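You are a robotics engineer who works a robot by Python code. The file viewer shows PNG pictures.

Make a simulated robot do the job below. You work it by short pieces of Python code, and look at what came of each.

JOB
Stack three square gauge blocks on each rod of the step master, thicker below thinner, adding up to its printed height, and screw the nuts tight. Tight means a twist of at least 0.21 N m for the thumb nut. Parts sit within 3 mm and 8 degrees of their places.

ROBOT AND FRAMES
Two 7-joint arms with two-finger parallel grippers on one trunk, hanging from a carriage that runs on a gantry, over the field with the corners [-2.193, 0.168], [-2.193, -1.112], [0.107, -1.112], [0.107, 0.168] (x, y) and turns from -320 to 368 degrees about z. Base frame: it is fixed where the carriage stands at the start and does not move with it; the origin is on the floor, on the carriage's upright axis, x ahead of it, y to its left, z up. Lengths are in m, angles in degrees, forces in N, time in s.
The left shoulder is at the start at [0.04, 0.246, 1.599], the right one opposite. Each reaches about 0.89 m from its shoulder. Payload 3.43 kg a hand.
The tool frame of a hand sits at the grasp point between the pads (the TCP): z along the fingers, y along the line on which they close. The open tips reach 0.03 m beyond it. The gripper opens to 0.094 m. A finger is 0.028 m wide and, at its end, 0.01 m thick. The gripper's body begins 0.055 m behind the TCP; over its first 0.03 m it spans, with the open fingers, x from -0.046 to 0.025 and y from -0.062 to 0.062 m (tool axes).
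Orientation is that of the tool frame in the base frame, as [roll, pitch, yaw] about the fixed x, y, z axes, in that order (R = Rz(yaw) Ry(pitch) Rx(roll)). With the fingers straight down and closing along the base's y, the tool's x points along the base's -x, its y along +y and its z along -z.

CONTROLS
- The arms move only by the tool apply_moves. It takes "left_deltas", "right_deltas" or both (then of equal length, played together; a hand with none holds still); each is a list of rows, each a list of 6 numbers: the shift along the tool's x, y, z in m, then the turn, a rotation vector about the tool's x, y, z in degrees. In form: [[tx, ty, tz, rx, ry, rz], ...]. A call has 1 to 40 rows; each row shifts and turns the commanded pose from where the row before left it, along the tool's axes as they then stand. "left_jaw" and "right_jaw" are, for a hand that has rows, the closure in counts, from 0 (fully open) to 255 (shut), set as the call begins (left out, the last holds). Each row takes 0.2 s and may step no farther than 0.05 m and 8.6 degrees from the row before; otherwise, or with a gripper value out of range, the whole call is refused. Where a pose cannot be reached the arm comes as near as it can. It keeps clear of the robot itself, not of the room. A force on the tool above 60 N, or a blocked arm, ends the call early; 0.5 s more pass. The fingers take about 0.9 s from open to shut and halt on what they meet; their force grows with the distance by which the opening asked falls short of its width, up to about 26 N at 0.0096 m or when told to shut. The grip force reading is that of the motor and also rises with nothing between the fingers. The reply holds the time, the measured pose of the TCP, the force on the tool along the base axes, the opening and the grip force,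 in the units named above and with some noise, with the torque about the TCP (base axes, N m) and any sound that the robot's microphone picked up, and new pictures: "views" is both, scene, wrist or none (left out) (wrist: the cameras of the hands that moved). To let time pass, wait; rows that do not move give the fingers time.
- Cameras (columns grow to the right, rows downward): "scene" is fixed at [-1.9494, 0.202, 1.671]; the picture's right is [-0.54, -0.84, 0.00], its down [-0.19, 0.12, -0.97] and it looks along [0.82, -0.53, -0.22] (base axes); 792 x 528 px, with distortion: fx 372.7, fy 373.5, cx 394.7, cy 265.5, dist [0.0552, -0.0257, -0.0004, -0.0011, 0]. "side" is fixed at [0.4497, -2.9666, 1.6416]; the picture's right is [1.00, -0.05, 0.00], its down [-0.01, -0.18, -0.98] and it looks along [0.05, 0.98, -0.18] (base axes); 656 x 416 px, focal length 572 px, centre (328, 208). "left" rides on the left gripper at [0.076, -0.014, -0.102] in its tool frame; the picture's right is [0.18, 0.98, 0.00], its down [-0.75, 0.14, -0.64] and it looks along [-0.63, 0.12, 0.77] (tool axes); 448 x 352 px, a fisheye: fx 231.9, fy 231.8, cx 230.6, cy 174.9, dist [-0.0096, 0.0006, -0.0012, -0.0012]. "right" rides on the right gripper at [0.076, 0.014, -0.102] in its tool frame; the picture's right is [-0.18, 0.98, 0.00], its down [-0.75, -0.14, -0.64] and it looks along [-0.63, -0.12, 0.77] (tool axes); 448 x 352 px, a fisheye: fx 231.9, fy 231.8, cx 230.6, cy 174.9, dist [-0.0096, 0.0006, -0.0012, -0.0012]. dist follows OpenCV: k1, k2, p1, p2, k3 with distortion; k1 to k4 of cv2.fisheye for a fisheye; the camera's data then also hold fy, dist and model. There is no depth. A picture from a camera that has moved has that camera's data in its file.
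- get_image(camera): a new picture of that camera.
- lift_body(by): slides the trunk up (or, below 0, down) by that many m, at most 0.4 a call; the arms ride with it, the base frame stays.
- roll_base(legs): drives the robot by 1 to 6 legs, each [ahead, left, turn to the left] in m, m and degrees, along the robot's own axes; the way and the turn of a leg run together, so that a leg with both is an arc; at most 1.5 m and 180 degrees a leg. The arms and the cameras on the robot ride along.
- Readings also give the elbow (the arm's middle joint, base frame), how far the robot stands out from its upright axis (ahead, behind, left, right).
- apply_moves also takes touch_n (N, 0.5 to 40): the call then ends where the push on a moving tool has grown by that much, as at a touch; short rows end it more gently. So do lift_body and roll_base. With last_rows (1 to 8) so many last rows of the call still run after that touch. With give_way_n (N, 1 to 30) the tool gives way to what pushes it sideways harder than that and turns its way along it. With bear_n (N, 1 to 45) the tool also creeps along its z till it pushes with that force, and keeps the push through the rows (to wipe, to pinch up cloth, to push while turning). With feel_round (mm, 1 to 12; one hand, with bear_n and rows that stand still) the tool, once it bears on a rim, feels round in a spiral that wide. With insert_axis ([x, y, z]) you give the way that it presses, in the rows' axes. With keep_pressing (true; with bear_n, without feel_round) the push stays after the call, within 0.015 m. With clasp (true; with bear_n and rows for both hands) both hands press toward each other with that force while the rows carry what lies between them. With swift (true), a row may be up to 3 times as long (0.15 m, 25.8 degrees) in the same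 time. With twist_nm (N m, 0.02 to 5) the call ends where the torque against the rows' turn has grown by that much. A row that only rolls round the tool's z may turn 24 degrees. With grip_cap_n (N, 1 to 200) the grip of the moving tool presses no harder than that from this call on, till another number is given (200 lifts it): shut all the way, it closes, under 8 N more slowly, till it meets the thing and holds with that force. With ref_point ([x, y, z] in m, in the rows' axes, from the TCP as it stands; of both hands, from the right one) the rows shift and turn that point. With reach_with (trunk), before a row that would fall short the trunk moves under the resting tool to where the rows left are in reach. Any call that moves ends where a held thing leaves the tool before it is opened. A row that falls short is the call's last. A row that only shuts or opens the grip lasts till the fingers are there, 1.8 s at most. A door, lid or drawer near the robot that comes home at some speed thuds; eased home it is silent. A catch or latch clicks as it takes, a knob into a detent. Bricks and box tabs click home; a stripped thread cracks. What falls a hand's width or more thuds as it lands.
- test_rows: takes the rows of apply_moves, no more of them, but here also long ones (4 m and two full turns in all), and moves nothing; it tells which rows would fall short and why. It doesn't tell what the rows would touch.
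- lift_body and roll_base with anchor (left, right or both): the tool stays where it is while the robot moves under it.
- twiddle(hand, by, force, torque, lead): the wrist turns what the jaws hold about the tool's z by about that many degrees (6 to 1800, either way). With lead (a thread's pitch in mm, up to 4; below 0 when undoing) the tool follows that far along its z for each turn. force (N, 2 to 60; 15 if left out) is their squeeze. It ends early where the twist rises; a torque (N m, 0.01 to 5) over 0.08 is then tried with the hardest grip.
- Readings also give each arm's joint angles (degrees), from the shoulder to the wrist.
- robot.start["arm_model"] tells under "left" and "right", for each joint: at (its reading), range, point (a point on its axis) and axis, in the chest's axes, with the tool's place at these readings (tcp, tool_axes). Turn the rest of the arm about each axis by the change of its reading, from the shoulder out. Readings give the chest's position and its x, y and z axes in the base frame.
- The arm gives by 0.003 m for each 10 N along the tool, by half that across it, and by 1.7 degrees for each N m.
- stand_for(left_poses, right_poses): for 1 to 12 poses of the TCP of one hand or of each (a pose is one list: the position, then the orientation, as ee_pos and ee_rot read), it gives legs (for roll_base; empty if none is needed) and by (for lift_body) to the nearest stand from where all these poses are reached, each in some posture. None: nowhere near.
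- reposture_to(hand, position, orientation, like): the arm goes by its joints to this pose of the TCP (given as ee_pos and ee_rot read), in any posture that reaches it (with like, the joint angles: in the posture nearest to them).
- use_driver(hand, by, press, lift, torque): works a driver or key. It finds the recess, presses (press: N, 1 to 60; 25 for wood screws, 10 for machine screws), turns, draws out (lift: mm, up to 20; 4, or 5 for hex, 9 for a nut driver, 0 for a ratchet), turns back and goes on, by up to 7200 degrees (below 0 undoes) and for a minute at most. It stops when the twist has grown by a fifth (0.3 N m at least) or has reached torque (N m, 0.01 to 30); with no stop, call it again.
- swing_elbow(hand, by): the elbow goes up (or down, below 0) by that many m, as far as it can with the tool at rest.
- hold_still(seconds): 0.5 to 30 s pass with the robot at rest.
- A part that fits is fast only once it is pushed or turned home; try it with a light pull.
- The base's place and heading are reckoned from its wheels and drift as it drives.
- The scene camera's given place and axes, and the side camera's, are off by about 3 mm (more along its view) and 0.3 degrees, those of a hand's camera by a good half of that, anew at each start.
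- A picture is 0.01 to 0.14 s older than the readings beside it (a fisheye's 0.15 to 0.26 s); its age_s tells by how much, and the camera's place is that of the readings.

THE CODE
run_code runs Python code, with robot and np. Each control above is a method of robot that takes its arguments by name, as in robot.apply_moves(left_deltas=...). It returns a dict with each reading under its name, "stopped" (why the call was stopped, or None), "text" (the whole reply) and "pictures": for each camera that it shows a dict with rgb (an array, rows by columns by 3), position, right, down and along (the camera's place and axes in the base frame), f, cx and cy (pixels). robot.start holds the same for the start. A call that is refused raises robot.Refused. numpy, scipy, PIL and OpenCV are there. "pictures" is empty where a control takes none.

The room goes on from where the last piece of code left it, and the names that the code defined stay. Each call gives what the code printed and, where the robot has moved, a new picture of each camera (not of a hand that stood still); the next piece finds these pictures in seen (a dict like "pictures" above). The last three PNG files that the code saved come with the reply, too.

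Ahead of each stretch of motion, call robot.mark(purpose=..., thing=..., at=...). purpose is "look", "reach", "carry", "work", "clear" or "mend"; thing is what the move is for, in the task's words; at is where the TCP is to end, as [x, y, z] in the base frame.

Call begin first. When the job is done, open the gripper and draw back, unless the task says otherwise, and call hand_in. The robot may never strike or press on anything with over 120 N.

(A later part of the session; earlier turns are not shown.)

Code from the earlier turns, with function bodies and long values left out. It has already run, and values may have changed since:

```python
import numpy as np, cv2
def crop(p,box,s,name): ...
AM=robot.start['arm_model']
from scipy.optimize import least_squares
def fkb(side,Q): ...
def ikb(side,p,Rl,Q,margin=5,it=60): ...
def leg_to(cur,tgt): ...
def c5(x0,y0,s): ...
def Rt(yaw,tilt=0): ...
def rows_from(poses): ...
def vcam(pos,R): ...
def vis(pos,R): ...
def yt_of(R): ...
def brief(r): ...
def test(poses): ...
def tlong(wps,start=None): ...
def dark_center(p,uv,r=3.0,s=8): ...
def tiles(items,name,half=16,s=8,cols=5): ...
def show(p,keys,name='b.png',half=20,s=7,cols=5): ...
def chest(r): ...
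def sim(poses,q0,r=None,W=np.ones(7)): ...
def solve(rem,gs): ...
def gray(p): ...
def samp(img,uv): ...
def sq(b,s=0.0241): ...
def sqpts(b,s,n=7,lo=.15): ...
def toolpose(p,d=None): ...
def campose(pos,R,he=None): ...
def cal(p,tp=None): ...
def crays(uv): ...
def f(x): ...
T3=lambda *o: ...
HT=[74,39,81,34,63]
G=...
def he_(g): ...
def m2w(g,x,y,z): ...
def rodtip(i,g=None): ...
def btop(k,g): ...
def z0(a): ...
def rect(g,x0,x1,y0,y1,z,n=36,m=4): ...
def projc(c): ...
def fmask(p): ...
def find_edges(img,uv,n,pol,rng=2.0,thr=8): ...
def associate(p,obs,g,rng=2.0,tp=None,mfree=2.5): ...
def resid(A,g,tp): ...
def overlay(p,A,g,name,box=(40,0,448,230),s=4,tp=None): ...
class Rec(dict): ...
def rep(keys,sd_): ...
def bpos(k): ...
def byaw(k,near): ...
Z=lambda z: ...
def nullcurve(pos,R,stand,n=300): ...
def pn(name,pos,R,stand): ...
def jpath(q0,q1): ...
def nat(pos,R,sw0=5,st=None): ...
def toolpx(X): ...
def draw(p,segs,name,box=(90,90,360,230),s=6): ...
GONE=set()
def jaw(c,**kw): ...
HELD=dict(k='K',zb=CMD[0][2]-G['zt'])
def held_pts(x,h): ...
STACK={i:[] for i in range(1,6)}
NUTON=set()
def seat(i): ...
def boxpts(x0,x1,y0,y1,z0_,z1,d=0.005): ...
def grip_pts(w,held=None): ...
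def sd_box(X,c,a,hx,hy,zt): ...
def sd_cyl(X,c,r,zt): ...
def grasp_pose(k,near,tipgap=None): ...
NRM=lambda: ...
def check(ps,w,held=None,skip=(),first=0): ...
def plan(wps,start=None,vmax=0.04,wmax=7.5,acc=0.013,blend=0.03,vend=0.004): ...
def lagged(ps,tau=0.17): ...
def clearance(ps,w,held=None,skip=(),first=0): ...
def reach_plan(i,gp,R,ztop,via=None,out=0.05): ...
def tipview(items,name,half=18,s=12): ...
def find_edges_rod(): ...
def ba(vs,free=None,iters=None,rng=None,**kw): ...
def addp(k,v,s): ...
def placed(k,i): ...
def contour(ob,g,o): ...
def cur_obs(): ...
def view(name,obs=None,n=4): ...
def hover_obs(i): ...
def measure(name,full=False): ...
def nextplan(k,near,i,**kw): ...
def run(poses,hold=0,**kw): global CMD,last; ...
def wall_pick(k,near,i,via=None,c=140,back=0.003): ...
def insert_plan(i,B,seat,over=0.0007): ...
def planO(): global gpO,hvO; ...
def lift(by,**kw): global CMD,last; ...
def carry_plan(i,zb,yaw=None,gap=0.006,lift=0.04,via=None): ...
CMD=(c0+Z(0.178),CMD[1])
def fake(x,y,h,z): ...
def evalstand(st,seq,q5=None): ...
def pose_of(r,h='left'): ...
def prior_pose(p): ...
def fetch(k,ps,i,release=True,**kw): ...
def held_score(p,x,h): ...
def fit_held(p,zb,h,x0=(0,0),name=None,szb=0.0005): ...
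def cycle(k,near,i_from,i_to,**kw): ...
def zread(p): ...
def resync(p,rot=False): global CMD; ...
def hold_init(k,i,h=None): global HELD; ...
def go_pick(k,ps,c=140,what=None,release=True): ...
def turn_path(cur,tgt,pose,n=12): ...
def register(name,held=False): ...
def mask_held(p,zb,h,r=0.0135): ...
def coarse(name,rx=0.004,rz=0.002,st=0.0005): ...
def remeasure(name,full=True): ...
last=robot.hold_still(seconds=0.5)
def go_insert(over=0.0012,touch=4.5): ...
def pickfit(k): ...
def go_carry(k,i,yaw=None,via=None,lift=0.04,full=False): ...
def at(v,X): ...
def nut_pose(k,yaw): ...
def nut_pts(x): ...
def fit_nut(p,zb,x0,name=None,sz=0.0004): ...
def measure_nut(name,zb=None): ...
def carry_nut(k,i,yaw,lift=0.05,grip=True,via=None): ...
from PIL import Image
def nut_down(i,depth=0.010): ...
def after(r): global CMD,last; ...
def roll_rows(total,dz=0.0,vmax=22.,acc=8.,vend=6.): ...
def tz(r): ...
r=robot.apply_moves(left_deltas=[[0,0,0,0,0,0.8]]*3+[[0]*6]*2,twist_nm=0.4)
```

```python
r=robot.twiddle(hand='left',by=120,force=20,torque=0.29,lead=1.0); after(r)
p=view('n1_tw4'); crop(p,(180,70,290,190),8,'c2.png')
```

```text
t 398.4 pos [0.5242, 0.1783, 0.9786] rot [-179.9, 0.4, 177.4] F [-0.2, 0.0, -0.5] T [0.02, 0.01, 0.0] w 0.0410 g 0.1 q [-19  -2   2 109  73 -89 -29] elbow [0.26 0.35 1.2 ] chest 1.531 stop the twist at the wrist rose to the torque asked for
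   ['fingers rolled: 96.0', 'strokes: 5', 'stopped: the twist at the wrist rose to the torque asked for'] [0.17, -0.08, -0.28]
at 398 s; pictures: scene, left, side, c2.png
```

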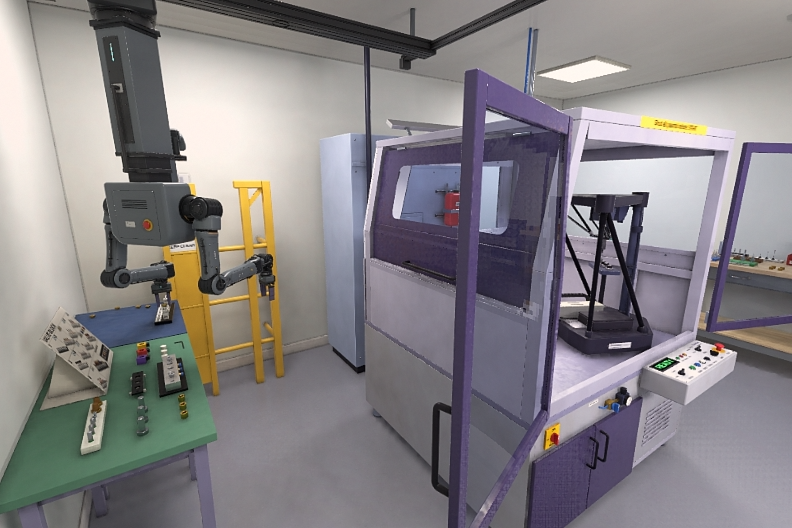

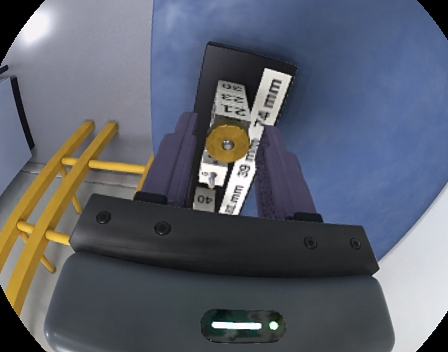

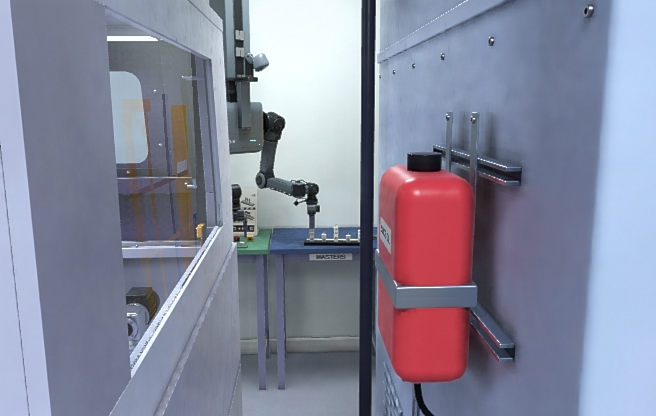

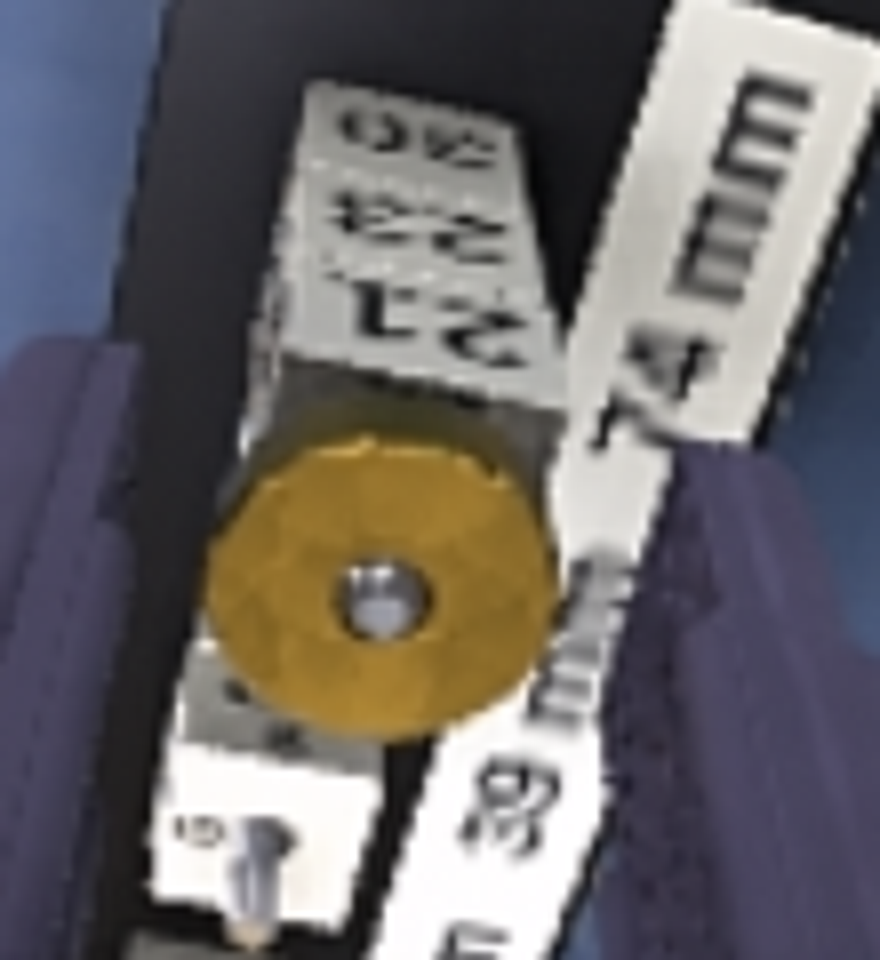

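```python
p=measure_nut('n1_done')
def wpx(p,X):
    tp=toolpose(p); return toolpx((np.asarray(X)-tp[0])@tp[1])
def stack_overlay(p,i,name,box=(185,65,285,185),S=9,dy=(0,0,0)):
    box=np.array(box); im=cv2.resize(p['rgb'][box[1]:box[3],box[0]:box[2]],None,fx=S,fy=S,interpolation=cv2.INTER_CUBIC)
    F=lambda q:tuple(np.round((q-box[:2]+.5)*S-.5).astype(int).tolist())
    c=rodtip(i); z=G['zp']-0.0005; h=G['s']/2 if G['s']>0.02 else G['s']
    for j,t in enumerate(STACK[i]):
        a=G['ma']+np.radians(dy[j]); Rz=np.array([[np.cos(a),-np.sin(a)],[np.sin(a),np.cos(a)]])
        for zz in (z,z+t/1000):
            X=np.array([np.r_[c[:2]+Rz@[sx*h,sy*h],zz] for sx,sy in((1,1),(1,-1),(-1,-1),(-1,1))])
            for q in wpx(p,X): cv2.circle(im,F(q),3,[(255,0,0),(0,200,0),(0,80,255)][j],-1)
        z+=t/1000
    Image.fromarray(im).save(name)
print(G['s'],STACK); stack_overlay(p,1,'s.png')
```

```text
[('n1_done', 48, 0.22)]
nut [ 0.46  0.71 34.3   0.22  0.29] n 35
d [ 0.472  -0.7325  0.1308] sd [0.3459 0.2198 0.4562] tip-bottom [-1.0397  0.0352 16.8135] tilt [ 0.3633 -0.226 ] yaw -2.5472714013850464
0.023796686406000835 {1: [30, 23, 21], 2: [18, 12, 9], 3: [40, 22, 19], 4: [16, 10, 8], 5: [25, 24, 14]}
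at 398 s; pictures: b.png, a.png, s.png
```

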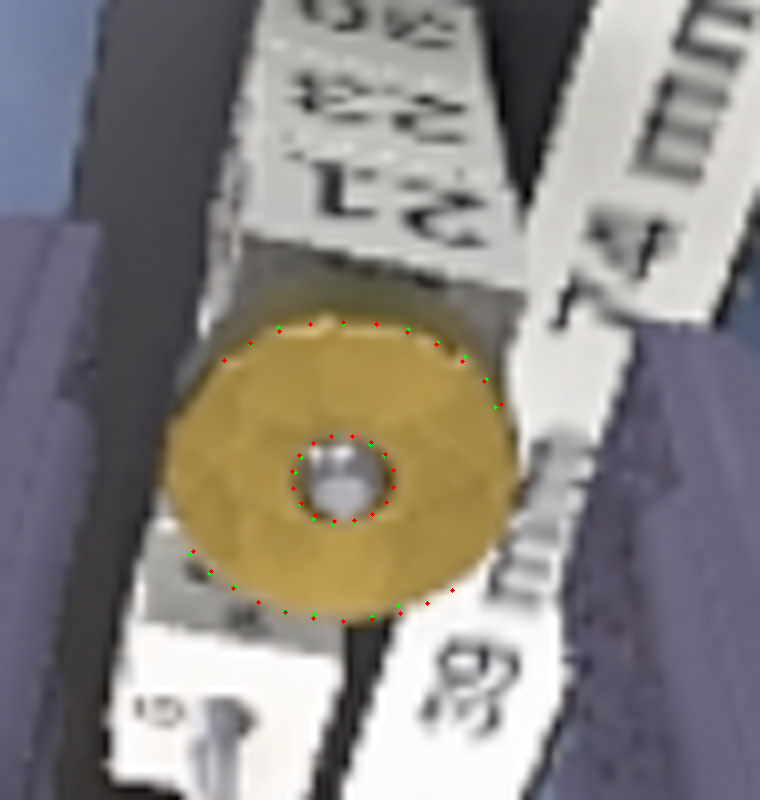

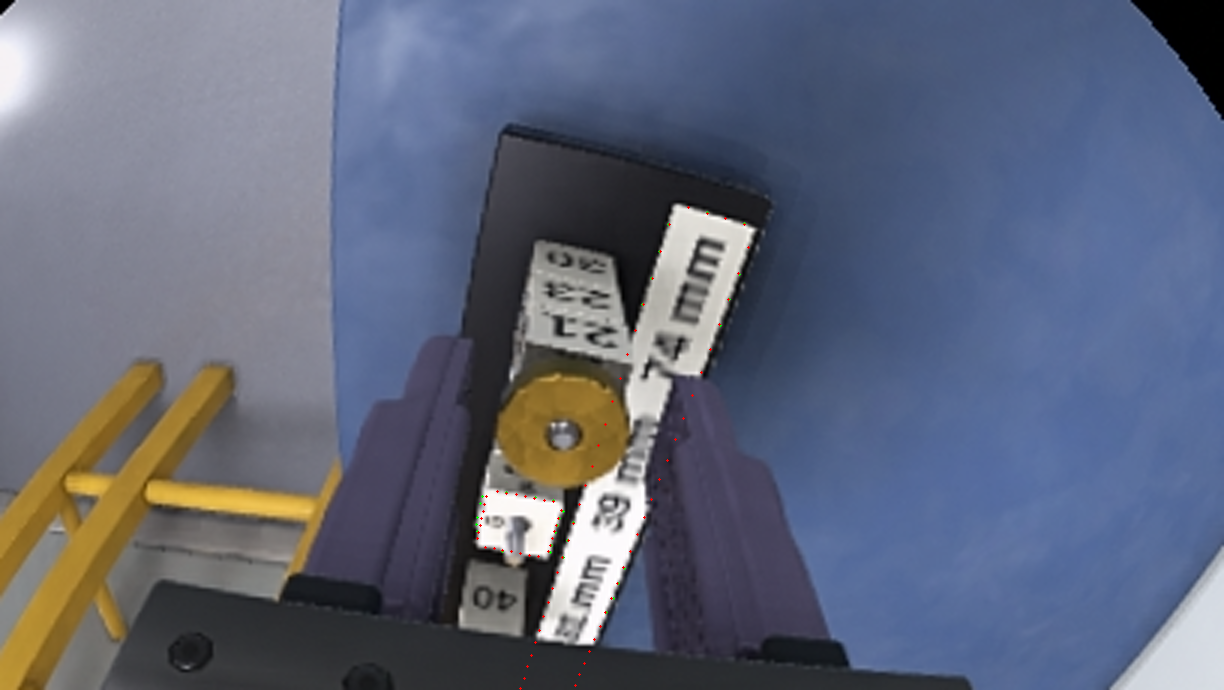

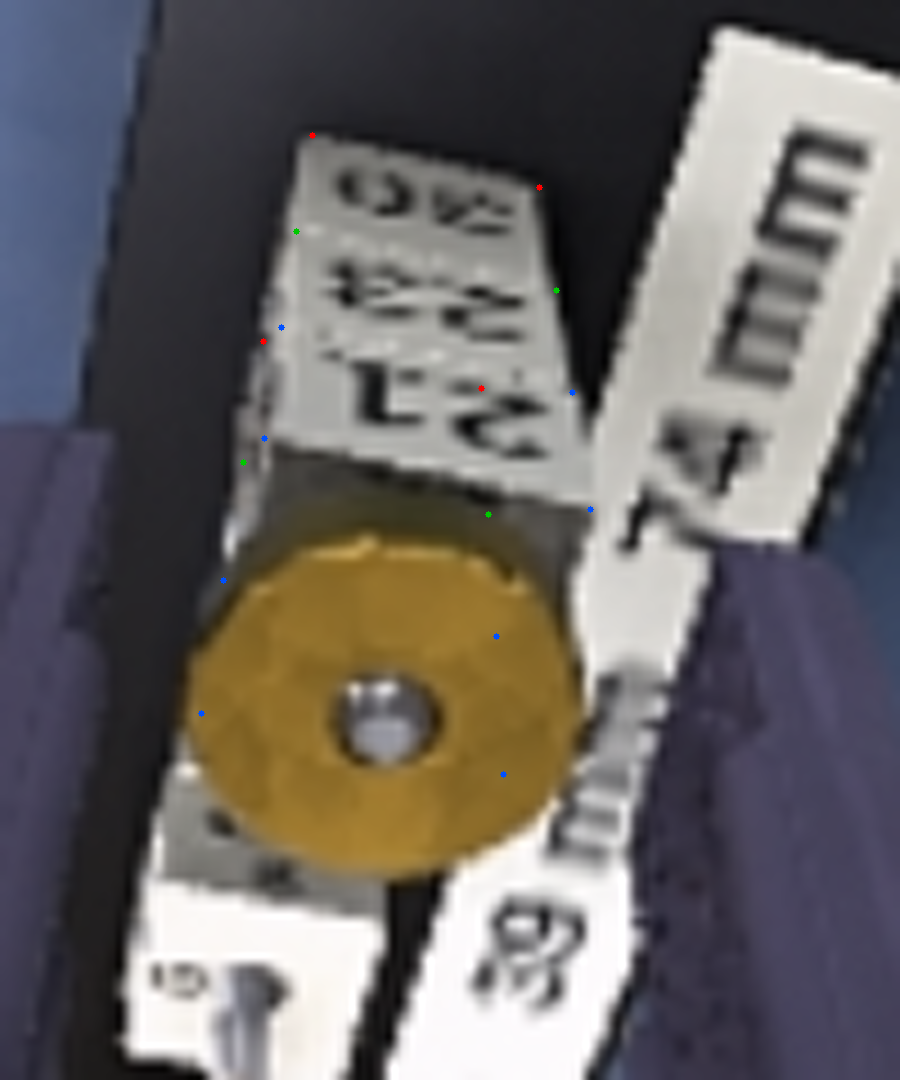

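```python
NUTON.add(1) if isinstance(NUTON,set) else NUTON.append(1)
T0=last['chest position'][2]
for i in (2,3,4,5):
    for T in (1.33,1.40,1.44,1.48,1.53):
        P=np.r_[rodtip(i)[:2],seat(i)+0.034+T0-T]
        w=[(P,Rt(0)),(P,Rt(60)),(P,Rt(110)),(P,Rt(30)),(P,Rt(-50)),(P,Rt(-130)),(P,Rt(-170))]
        ps=plan(w); o=sim(ps,last['left_joint angles']); Q=np.array([q for q,e in o])[-45:]
        print(i,T,str(tlong(w))[:150],np.round(Q.min(0)).astype(int),np.round(Q.max(0)).astype(int))
```

```text
2 1.33 left hand would fall short: row 1, 2, 3, 4, 5, 6, 7 (row 1: joint 6 at its end (1 is at the shoulder); short by 0.02 m and 0.0 degrees; another postur [ -15  -14    7  128  -20 -115 -140] [  -4   18   35  129   39 -115  121]
2 1.4 left hand would fall short: row 5, 6, 7 (row 5: the arm would meet the robot's body; short by 0.0 m and 40.0 degrees; another posture of the arm reach [ -16   -2  -12  116   11 -115 -151] [ -13   30   20  121   78 -106   99]
2 1.44 every row is in reach [ -16   -7  -10  108   -2 -110 -145] [-11  23  25 115  84 -99  89]
2 1.48 every row is in reach [ -15  -10   -1  101  -31 -100 -125] [ -9  10  34 109  84 -93  76]
2 1.53 every row is in reach [ -14  -23   19   91  -20  -85 -129] [ 14  -5  48 100  79 -63  33]
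3 1.33 left hand would fall short: row 1, 2, 3, 4, 5, 6, 7 (row 1: joint 6 at its end (1 is at the shoulder); short by 0.074 m and 0.0 degrees; another postu [  -1   -5   19  122  -14 -115 -145] [   7   12   35  122   19 -115  124]
3 1.4 left hand would fall short: row 5, 6, 7 (row 5: the arm would meet the robot's body; short by 0.0 m and 50.0 degrees; another posture of the arm reach [  -6  -11    6  113  -32 -115 -134] [   7   21   44  115   51 -114  106]
3 1.44 left hand would fall short: row 5, 6, 7 (row 5: the arm would meet the robot's body; short by 0.0 m and 40.0 degrees; another posture of the arm reach [  -6   -6   -3  105  -15 -115 -141] [   0   25   35  111   73 -107   93]
3 1.48 left hand would fall short: row 5, 6, 7 (row 5: the arm would meet the robot's body; short by 0.0 m and 13.0 degrees; another posture of the arm reach [  -6   -5   -5   96  -14 -112 -141] [  -2   22   33  105   84 -101   79]
3 1.53 every row is in reach [  -4   -3   10   87  -44  -96 -116] [  3   7  39  98  84 -93  64]
4 1.33 left hand would fall short: row 1, 5, 6, 7 (row 1: the arm would meet the robot's body; short by 0.016 m and 0.0 degrees; another posture of the arm r [   5   -5   11  103  -38 -115 -133] [  19   21   48  105   43 -115  104]
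4 1.4 left hand would fall short: row 5, 6, 7 (row 5: the arm would meet the robot's body; short by 0.0 m and 32.0 degrees; another posture of the arm reach [   4    0   -3   87  -23 -115 -137] [   9   26   39   97   80 -105   77]
4 1.44 every row is in reach [   5    1    4   79  -34 -106 -127] [ 11  17  41  92  84 -98  67]
4 1.48 every row is in reach [   6    1   20   70  -40  -92 -119] [ 21   5  38  86  84 -81  44]
4 1.53 every row is in reach [   6   -8   29   64  -28  -84 -125] [ 35   8  63  76  70 -53  36]
5 1.33 left hand would fall short: row 1, 2, 3, 4, 5, 6, 7 (row 1: the arm would meet the robot's body; short by 0.059 m and 0.0 degrees; another posture of  [  16    4   12   90  -40 -115 -131] [  28   25   48   93   43 -115  101]
5 1.4 left hand would fall short: row 5, 6, 7 (row 5: the arm would meet the robot's body; short by 0.0 m and 32.0 degrees; another posture of the arm reach [  15    7   -1   74  -32 -115 -131] [  21   27   42   86   79 -106   72]
5 1.44 every row is in reach [  15    9    7   64  -39 -105 -124] [  24   19   42   81   84 -100   59]
5 1.48 every row is in reach [  15    4   22   56  -22  -93 -135] [ 37  11  42  75  84 -69  36]
5 1.53 every row is in reach [  16    2   30   49  -30  -85 -125] [ 42  14  60  66  69 -52  38]
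at 398 s; pictures: scene, side
```

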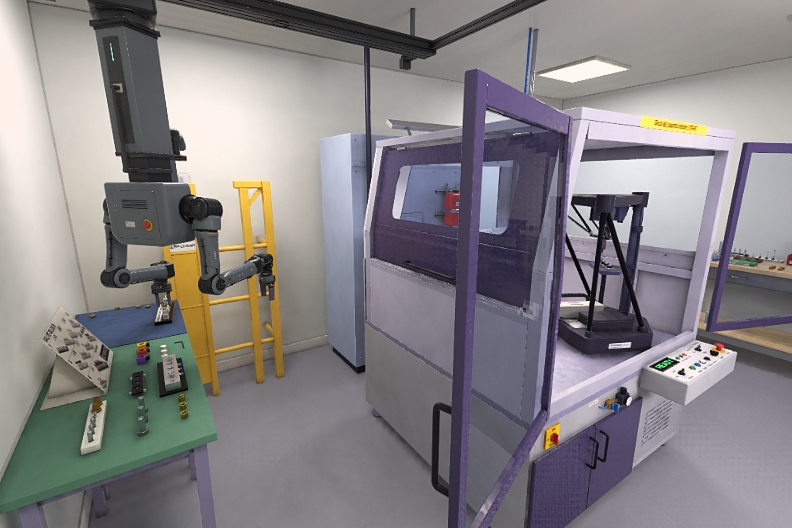

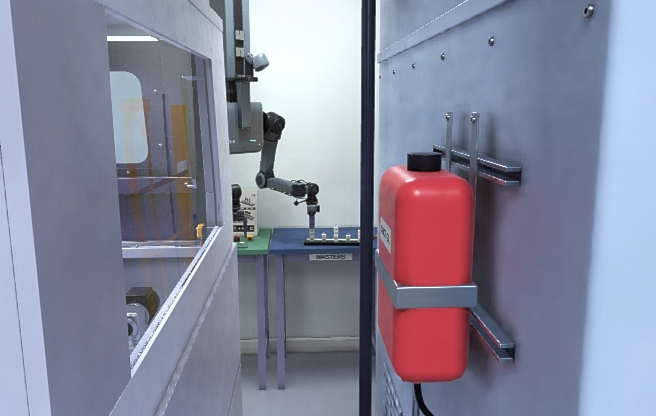

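```python
CMD=(CMD[0],Rt(yt_of(pose_of(last)[1])))
def hover_plan(i,k,yaw,dz,out=0.05):
    gp,R=nut_pose(k,yaw); hv=gp+Z(dz); p0,R0=CMD; up=p0.copy(); up[2]=rodtip(i)[2]+0.03+0.016
    d=hv-up; d[2]=0; d/=np.linalg.norm(d)
    return plan([(up,R0),(up+(0.7*NRM()+0.3*d)*out+Z(0.004),R0),(hv,R)],blend=0.025)
for yaw in (40,60,84):
  for dz in (0.09,0.10,0.11):
    ps=hover_plan(1,'n2',yaw,dz); print(yaw,dz,end=' '); check(ps,0.046,first=3)
```

```text
40 0.09 18 every row is in reach | clear {'r1': 14.5} | qmin [ -23    3   -5   17   36 -100  -53] qmax [ 27  45  77 115  77 -61 -20]
40 0.1 18 every row is in reach | clear {'r1': 14.5} | qmin [ -23    3   -5   22   40 -101  -52] qmax [ 27  43  76 115  77 -63 -20]
40 0.11 18 every row is in reach | clear {'r1': 14.5} | qmin [ -23    3   -5   26   43 -101  -52] qmax [ 27  42  75 115  77 -66 -20]
60 0.09 18 every row is in reach | clear {'r1': 14.5} | qmin [ -23    3   -5   14   37 -100  -45] qmax [ 28  47  78 115  78 -59  -4]
60 0.1 18 every row is in reach | clear {'r1': 14.5} | qmin [ -23    3   -5   19   42 -101  -44] qmax [ 28  45  78 115  78 -61  -9]
60 0.11 18 every row is in reach | clear {'r1': 14.5} | qmin [ -23    3   -5   23   45 -102  -43] qmax [ 28  43  76 115  78 -63 -12]
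84 0.09 19 every row is in reach | clear {'r1': 14.8} | qmin [ -23    3   -5   11   37 -101  -36] qmax [ 29  48  81 115  82 -57  20]
84 0.1 19 every row is in reach | clear {'r1': 14.8} | qmin [ -23    3   -5   15   43 -102  -35] qmax [ 30  47  80 115  82 -58  14]
84 0.11 19 every row is in reach | clear {'r1': 14.9} | qmin [ -23    3   -5   20   47 -102  -33] qmax [ 30  45  79 115  82 -60   9]
at 398 s; pictures: scene, side
```

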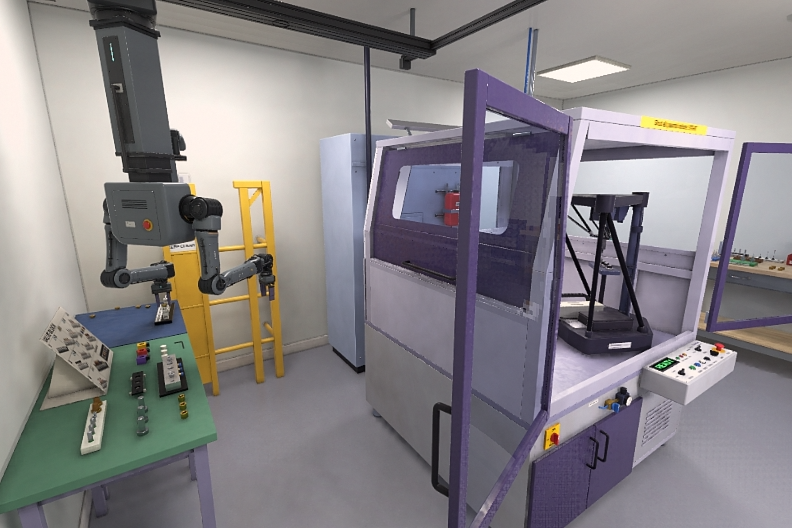

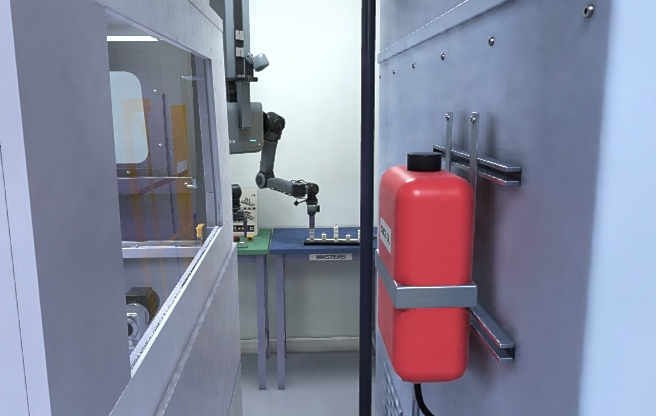

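```python
def locate_nut(k,name,box=None):
    p=view(name); pm,Rm=pose_of(last); zb=(pm[2]-(G['zt']+0.0003))
    img=p['rgb'].astype(np.float32)@np.array([.8,.4,-.9],np.float32)
    b=Rm.T@(bpos(k)+Z(G['zt'])-pm); best=(-1e9,)
    a=np.radians(np.arange(0,360,10)); C=z0(np.c_[np.cos(a),np.sin(a)])
    keep=(np.cos(a)<0.3)
    def pts(x): return np.array([x[0],x[1],x[2]-G['nh']])+C*G['nr']
    for dx in np.arange(-.012,.0121,.0006):
        for dy in np.arange(-.012,.0121,.0006):
            x=np.array([b[0]+dx,b[1]+dy,zb]); X=pts(x)[keep]; uv=toolpx(X); n=toolpx(X+1e-4*C[keep])-uv; n/=np.linalg.norm(n,axis=1)[:,None]
            s=np.clip(samp(img,uv-n)-samp(img,uv+n),-20,80).sum()
            if s>best[0]: best=(s,x)
    x=best[1]
    for it in range(3):
        X=pts(x)[keep]; uv=toolpx(X); tg=toolpx(X+1e-4*np.cross(C[keep],[0,0,1]))-uv; n=np.c_[-tg[:,1],tg[:,0]]; n/=np.linalg.norm(n,axis=1)[:,None]; n*=np.sign(((toolpx(X+1e-4*C[keep])-uv)*n).sum(1))[:,None]
        off,ok=find_edges(img,uv,n,1,1.5,4); m=uv+off[:,None]*n
        xy=least_squares(lambda v:((toolpx(pts([v[0],v[1],zb])[keep])-m)*n).sum(1)[ok]/0.4,x[:2],x_scale=1e-3,loss='soft_l1').x; x=np.r_[xy,zb]
    c=toolpx(np.array([[x[0],x[1],zb-G['nh']]]))[0].astype(int); box=np.array((c[0]-45,c[1]-45,c[0]+45,c[1]+45)); S=8
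    im=cv2.resize(p['rgb'][box[1]:box[3],box[0]:box[2]],None,fx=S,fy=S,interpolation=cv2.INTER_CUBIC)
    F=lambda q:tuple(np.round((q-box[:2]+.5)*S-.5).astype(int).tolist())
    for q in m[ok]: cv2.circle(im,F(q),2,(0,255,0),-1)
    for q in toolpx(pts(x)): cv2.circle(im,F(q),2,(255,0,0),-1)
    Image.fromarray(im).save('b.png')
    print('pred',np.round(b*1000,1),'fit',np.round(x*1000,1),'n',ok.sum(),'world',pm+Rm@x); return x,pm+Rm@x
ps=hover_plan(1,'n2',60,0.13)
if check(ps,0.042,first=3):
    robot.mark(purpose='clear',thing='thumb nut on the 74 mm rod',at=ps[4][0].tolist())
    robot.mark(purpose='reach',thing='thumb nut',at=nut_pose('n2',60)[0].tolist()); run(ps,hold=2)
    x,W_=locate_nut('n2','n2_hi')
```

```text
18 every row is in reach | clear {'r1': 13.9} | qmin [ -23    3   -5   29   51 -104  -41] qmax [ 28  41  74 115  78 -68 -16]
t 402.3 pos [0.8481, 0.5327, 1.0123] rot [-179.5, -0.1, -120.4] F [-1.3, 0.1, 0.9] T [-0.01, 0.0, 0.01] w 0.0410 g 0.0 q [ 24  39  71  35  45 -74 -10] elbow [0.57 0.37 1.31] chest 1.531 stop None err [-1.1 -0.7 -0.9]
pred [ -1.4   1.5 163.3] fit [ -0.1   3.2 163. ] n 21 world [0.8449 0.5344 0.8493]
at 402 s; pictures: scene, left, side, b.png
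```

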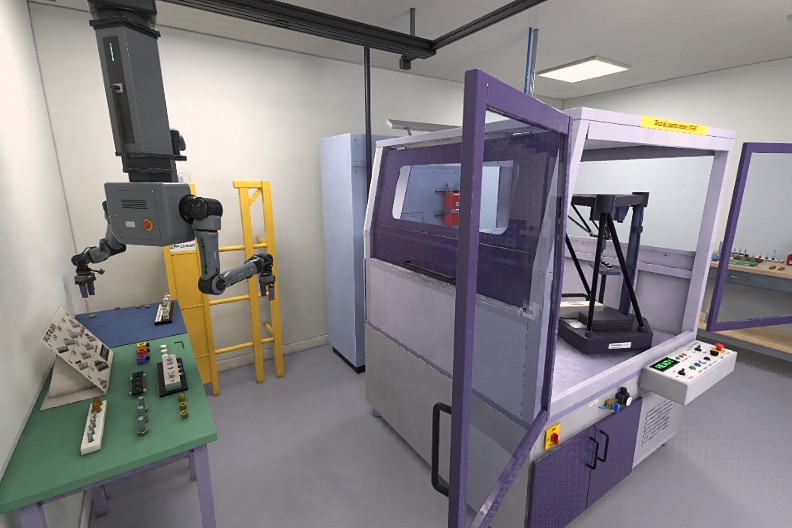

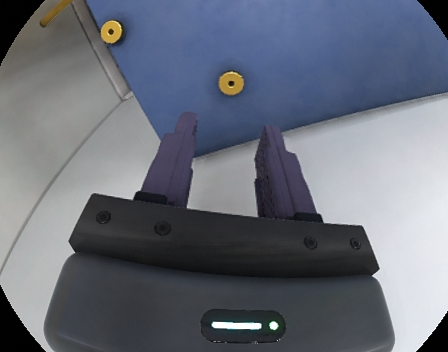

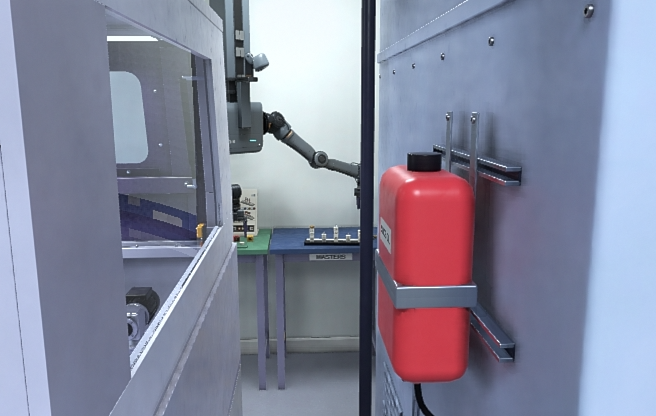

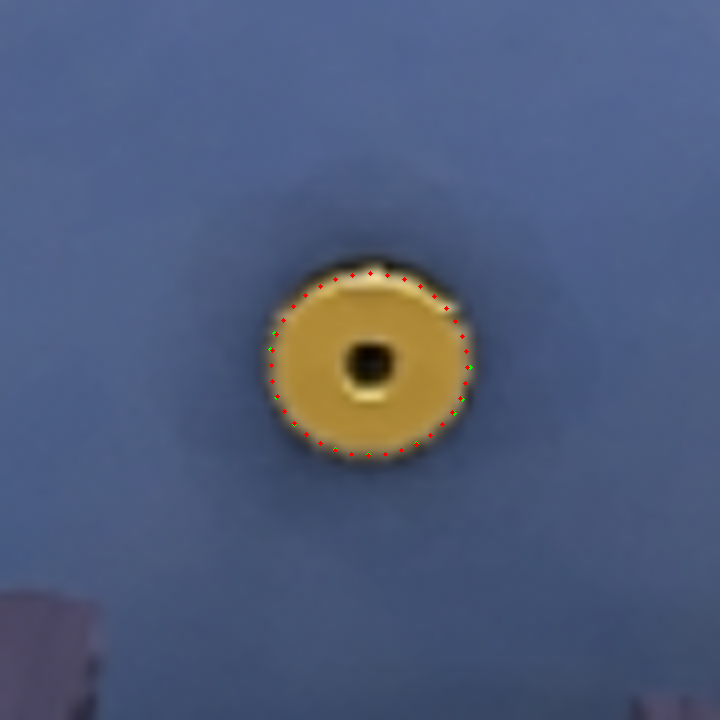

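```python
def final_grasp(k,i):
    global CMD,HELD
    G[k+'x'],G[k+'y']=W_[:2]
    x,W2=locate_nut(k,k+'_lo'); pm,Rm=pose_of(last); G[k+'x'],G[k+'y']=W2[:2]
    tgt=np.r_[W2[:2],G['zt']+0.0042+0.03]-CMD[1]@[-0.0002,0.0007,0]
    d=tgt-pm; CMD=(pm,CMD[1])
    ps=[CMD]+[(pm+np.r_[d[:2]*f,d[2]*g],CMD[1]) for f,g in((.55,.2),(.9,.52),(1,.8),(1,.95),(1,1))]
    print('corr',np.round(d*1000,1),test(ps)); return ps
lift(-0.112); robot.hold_still(seconds=0.5)
ps=final_grasp('n2',2)
```

```text
t 404.2 pos [0.8492, 0.5334, 0.9006] rot [-179.5, 0.0, -120.4] F [0.9, 0.1, 0.0] T [-0.01, 0.04, -0.02] w 0.0410 g 0.1 q [ 25  39  71  34  46 -73 -11] elbow [0.57 0.36 1.2 ] chest 1.419 stop None
pred [ 1.3  2.8 51.6] fit [ 1.   2.6 51.3] n 21 world [0.8453 0.5346 0.8493]
corr [ -1.8  -0.3 -17.4] every row is in reach
at 405 s; pictures: scene, right, left, side, b.png
```

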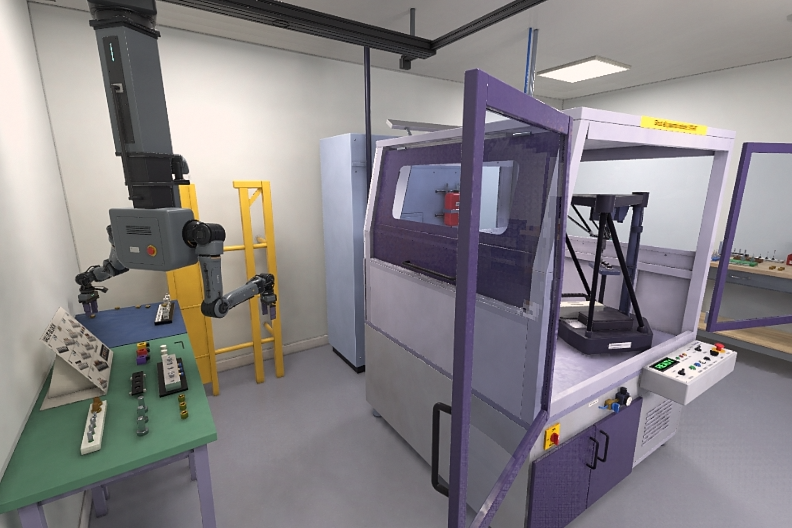

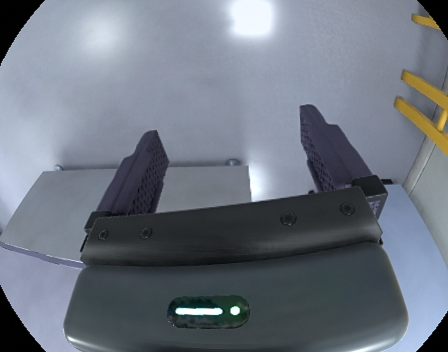

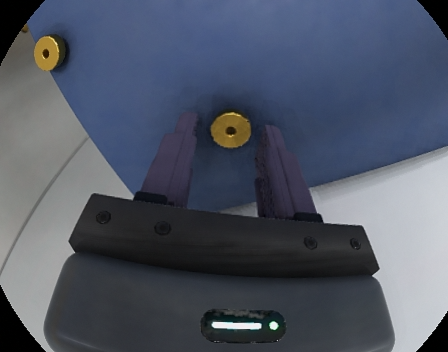

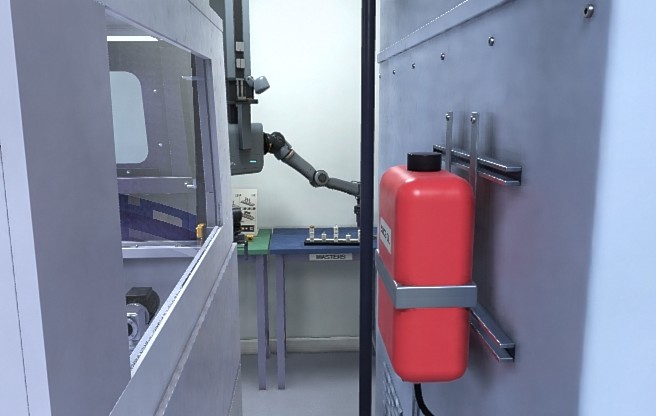

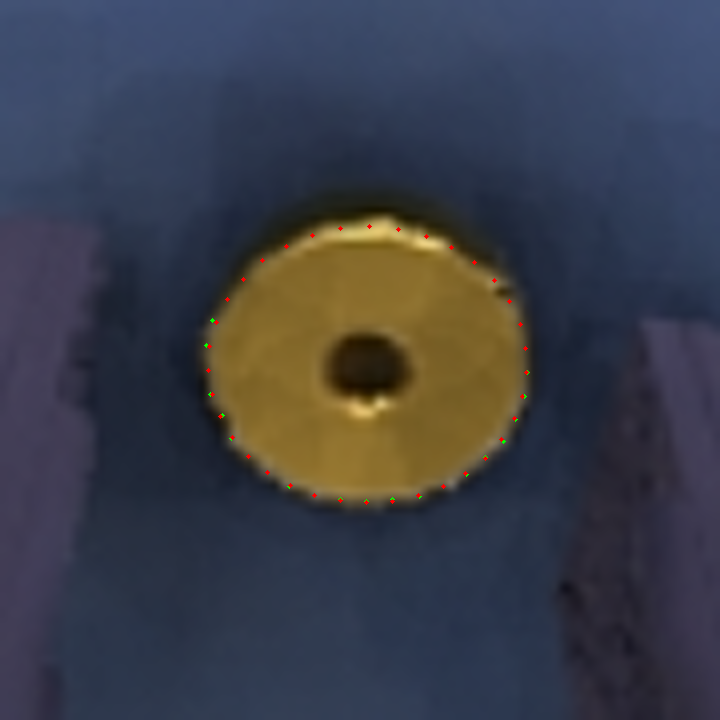

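```python
def grip_and_carry(k,i,ps,up,yaw=100):
    global HELD,CMD
    robot.mark(purpose='reach',thing='thumb nut',at=ps[-1][0].tolist()); run(ps); r=jaw(255,grip_cap_n=200); GONE.add(k)
    pm,Rm=pose_of(r); HELD=dict(k=k,zb=pm[2]-G['zt']+0.0003,x=0.0,h=G['nh'],i=i); print('zb',HELD['zb'])
    if not 0.024<r['left_grip_width']<0.029: print('BAD GRIP'); return
    robot.mark(purpose='carry',thing='thumb nut to the %d mm rod'%HT[i-1],at=(np.r_[rodtip(i)[:2],seat(i)+0.038]).tolist()); lift(up)
    return carry_nut(k,i,yaw,lift=0,grip=False)
print(AM['left']['range'])
p=grip_and_carry('n2',2,ps,0.09)
```

```text
[[-66.0, 170.0], [-23.0, 147.0], [-147.0, 147.0], [2.0, 144.0], [-84.0, 84.0], [-115.0, 115.0], [-172.0, 172.0]]
t 406.1 pos [0.847, 0.5328, 0.8836] rot [-179.5, -0.1, -120.4] F [0.6, 0.5, -0.2] T [-0.02, -0.01, 0.01] w 0.0410 g 0.0 q [ 25  40  74  31  42 -70  -8] elbow [0.57 0.37 1.21] chest 1.419 stop None err [-0.4 -0.3  0.4]
t 407.1 pos [0.8471, 0.533, 0.8837] rot [-179.5, 0.0, -120.4] F [0.2, -0.6, 0.4] T [-0.03, -0.04, -0.01] w 0.0262 g 26.4 q [ 25  40  74  31  42 -70  -8] elbow [0.57 0.37 1.21] chest 1.419 stop None err [-0.3 -0.1  0.5]
zb 0.034980919542292356
t 408.8 pos [0.8468, 0.5321, 0.9732] rot [-179.4, -0.1, -120.2] F [-0.2, -0.8, -0.6] T [0.02, -0.01, 0.0] w 0.0262 g 25.8 q [ 25  40  74  31  42 -70  -8] elbow [0.57 0.36 1.29] chest 1.508 stop None
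17 every row is in reach | clear {'r2': 6.0} | qmin [ -12    8   -2   34   45 -102  -17] qmax [ 25  37  73 103  84 -71  70]
t 412.6 pos [0.5902, 0.1716, 0.9675] rot [-179.8, -0.4, -80.3] F [0.3, -0.6, -0.4] T [-0.01, 0.0, -0.01] w 0.0262 g 25.9 q [-12   3   7 104  65 -95  78] elbow [0.31 0.34 1.17] chest 1.508 stop None err [-1.2  1.1  0.4]
[('n2_hov', 121, 0.28)]
nut [-0.79  0.75 34.97  0.09 -0.24] n 38
d [ 1.0716  1.4345 -0.0912] sd [0.1203 0.1724 0.3273] tip-bottom [-0.098  -2.403  -7.1318] tilt [ 0.3152 -0.3823] yaw 99.68747821962398
at 413 s; pictures: scene, right, left, side, b.png, a.png
```

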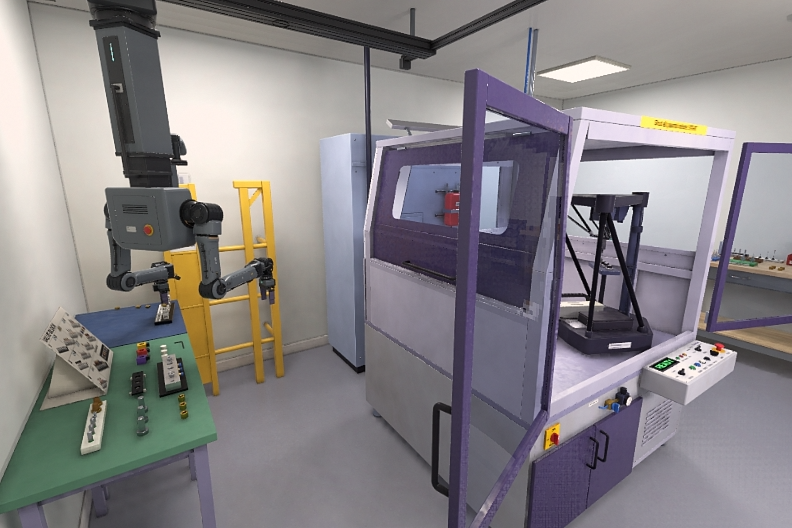

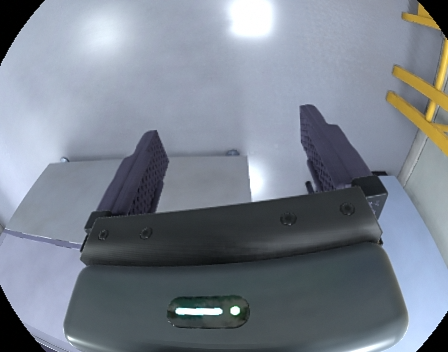

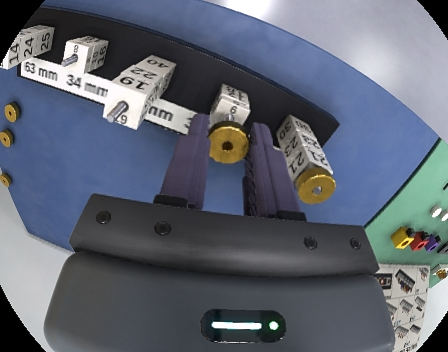

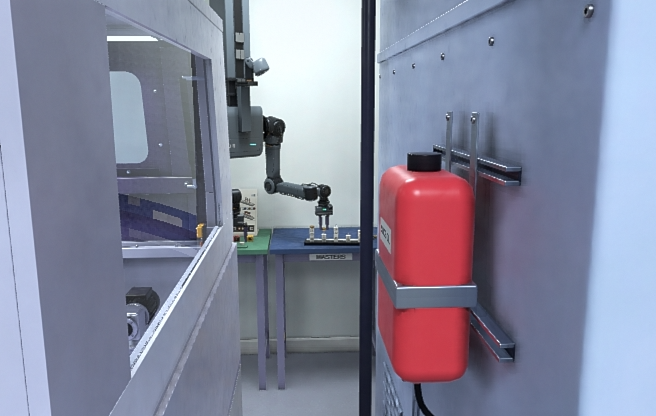

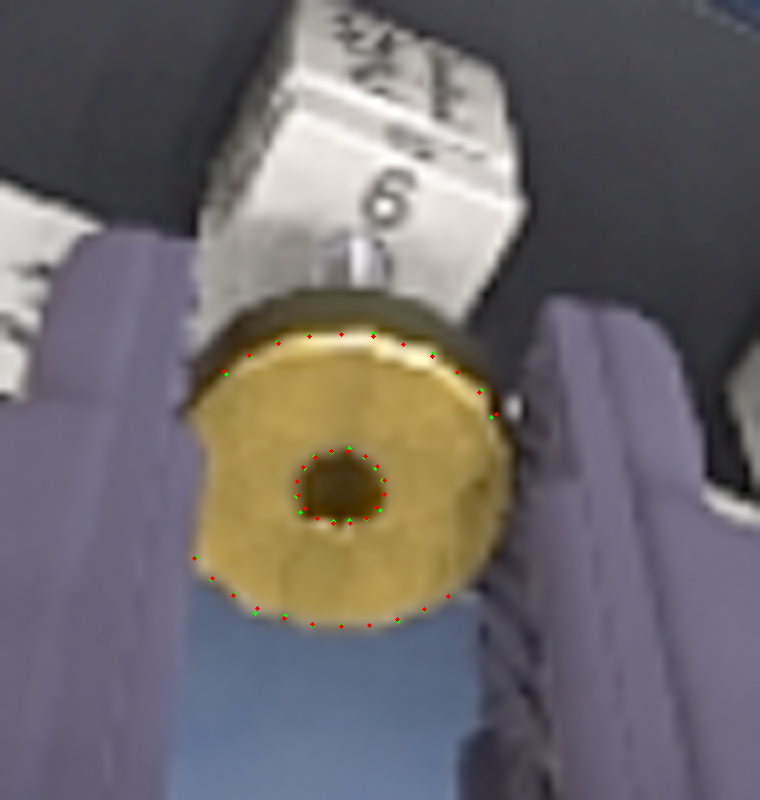

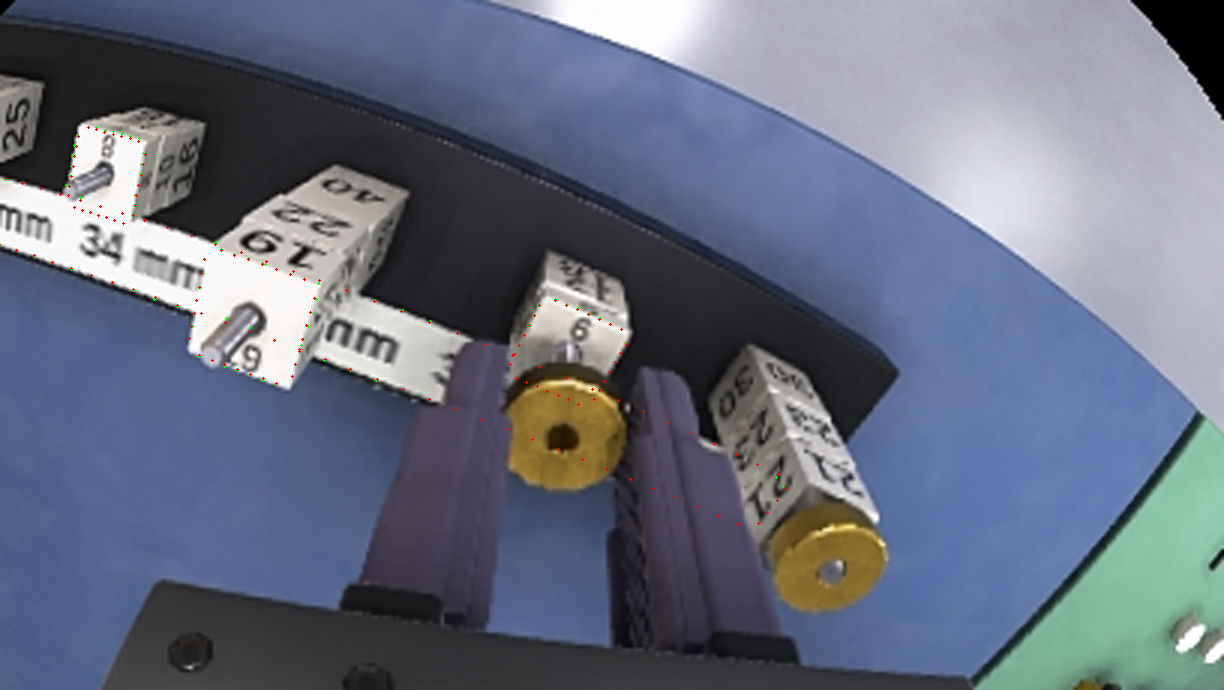

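```python
def nut_down(i,depth=0.0125):
    d=rodtip(i)-HELD['B']; p0,R=CMD; gap=-d[2]
    zs=[max(gap-0.004,0.0005),max(gap-0.0018,0.0012)]
    while zs[-1]<gap+0.003: zs.append(zs[-1]+0.0016)
    n=int(np.ceil((gap+depth-zs[-1])/0.0025)); zs+=list(np.linspace(zs[-1],gap+depth,n+1)[1:])
    return [CMD]+[(p0+[d[0],d[1],-z],R) for z in zs]
def put_on(i):
    ps=nut_down(i); robot.mark(purpose='carry',thing='thumb nut onto the %d mm rod'%HT[i-1],at=ps[-1][0].tolist())
    r=run(ps,touch_n=4); dep=(rodtip(i)[2]-(pose_of(r)[0][2]-HELD['zb']))*1000; print('bottom below tip',dep); return dep
dep=put_on(2)
```

```text
t 415.2 pos [0.5907, 0.1692, 0.9486] rot [-179.8, -0.4, -80.3] F [-0.3, 0.5, 0.3] T [0.01, 0.0, 0.0] w 0.0262 g 26.0 q [ -9  -2  12 100  64 -90  74] elbow [0.3  0.31 1.17] chest 1.508 stop stopped in row 9 (left hand): the force on the tool changed by as much  err [-0.8 -1.2 -0. ]
bottom below tip 12.530536888144649
at 415 s; pictures: scene, left, side
```

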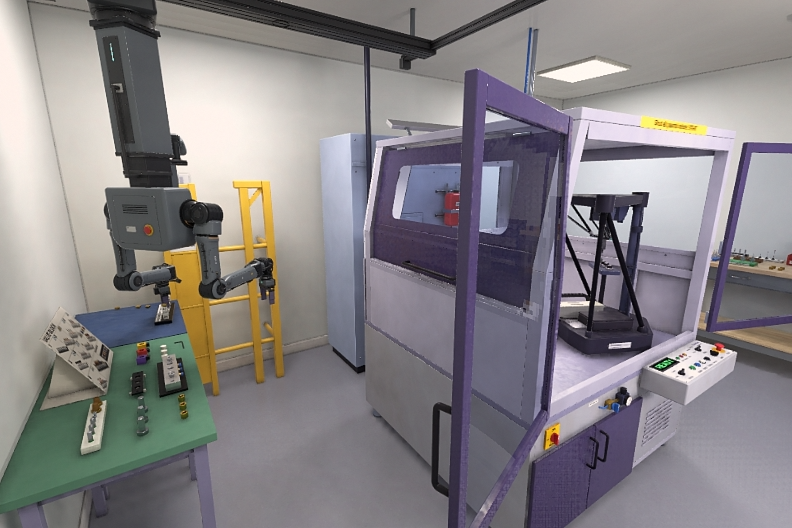

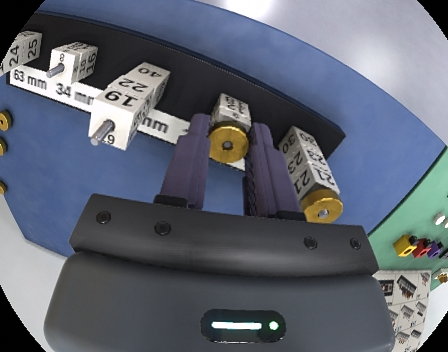

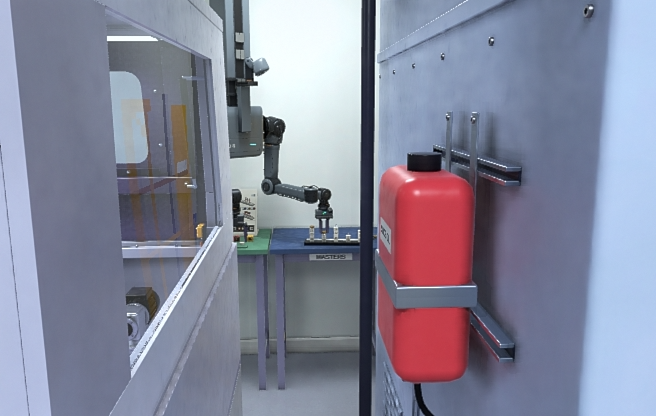

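```python
TURN={}
def heading(r): return yt_of(pose_of(r)[1])
def first_stroke(i,deg=270):
    rows=roll_rows(deg,0,vmax=20,acc=7,vend=7)+[[0]*6]*2
    t=robot.test_rows(left_deltas=rows)['text']; print(t)
    if not t.startswith('every'): return
    robot.mark(purpose='work',thing='thumb nut on the %d mm rod'%HT[i-1],at=np.r_[rodtip(i)[:2],seat(i)+HELD['zb']].tolist())
    h0=heading(last); r=robot.apply_moves(left_deltas=rows,bear_n=4,twist_nm=0.25,ref_point=[-0.0004,0.0001,0.0]); after(r)
    TURN[i]=(h0-heading(r))%360; print('turned',TURN[i],'gap',(pose_of(r)[0][2]-HELD['zb']-seat(i))*1000); return r
r=first_stroke(2)
p=measure_nut('n2_s1')
```

```text
every row is in reach
t 418.9 pos [0.5923, 0.1717, 0.9491] rot [179.6, -0.2, 9.7] F [-0.5, 1.0, 4.1] T [-0.01, 0.07, 0.0] w 0.0262 g 26.1 q [ -8  -6  38 100 -64 -89 -95] elbow [0.29 0.3  1.17] chest 1.508 stop None
   ["left joints allow a turn about the tool's z of: [90.0, -360.0]"] [-0.71, 2.06, 2.86]
turned 270.0027925409806 gap 4.042129342180845
[('n2_s1', 59, 0.17)]
nut [-0.68  0.62 34.94  0.23 -0.  ] n 37
d [-0.4422  0.1005 -0.7884] sd [0.0671 0.1094 0.2637] tip-bottom [-0.4958  0.1932 12.0019] tilt [ 0.3268 -0.2943] yaw -169.95721586685636
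at 419 s; pictures: scene, left, side, b.png, a.png
```

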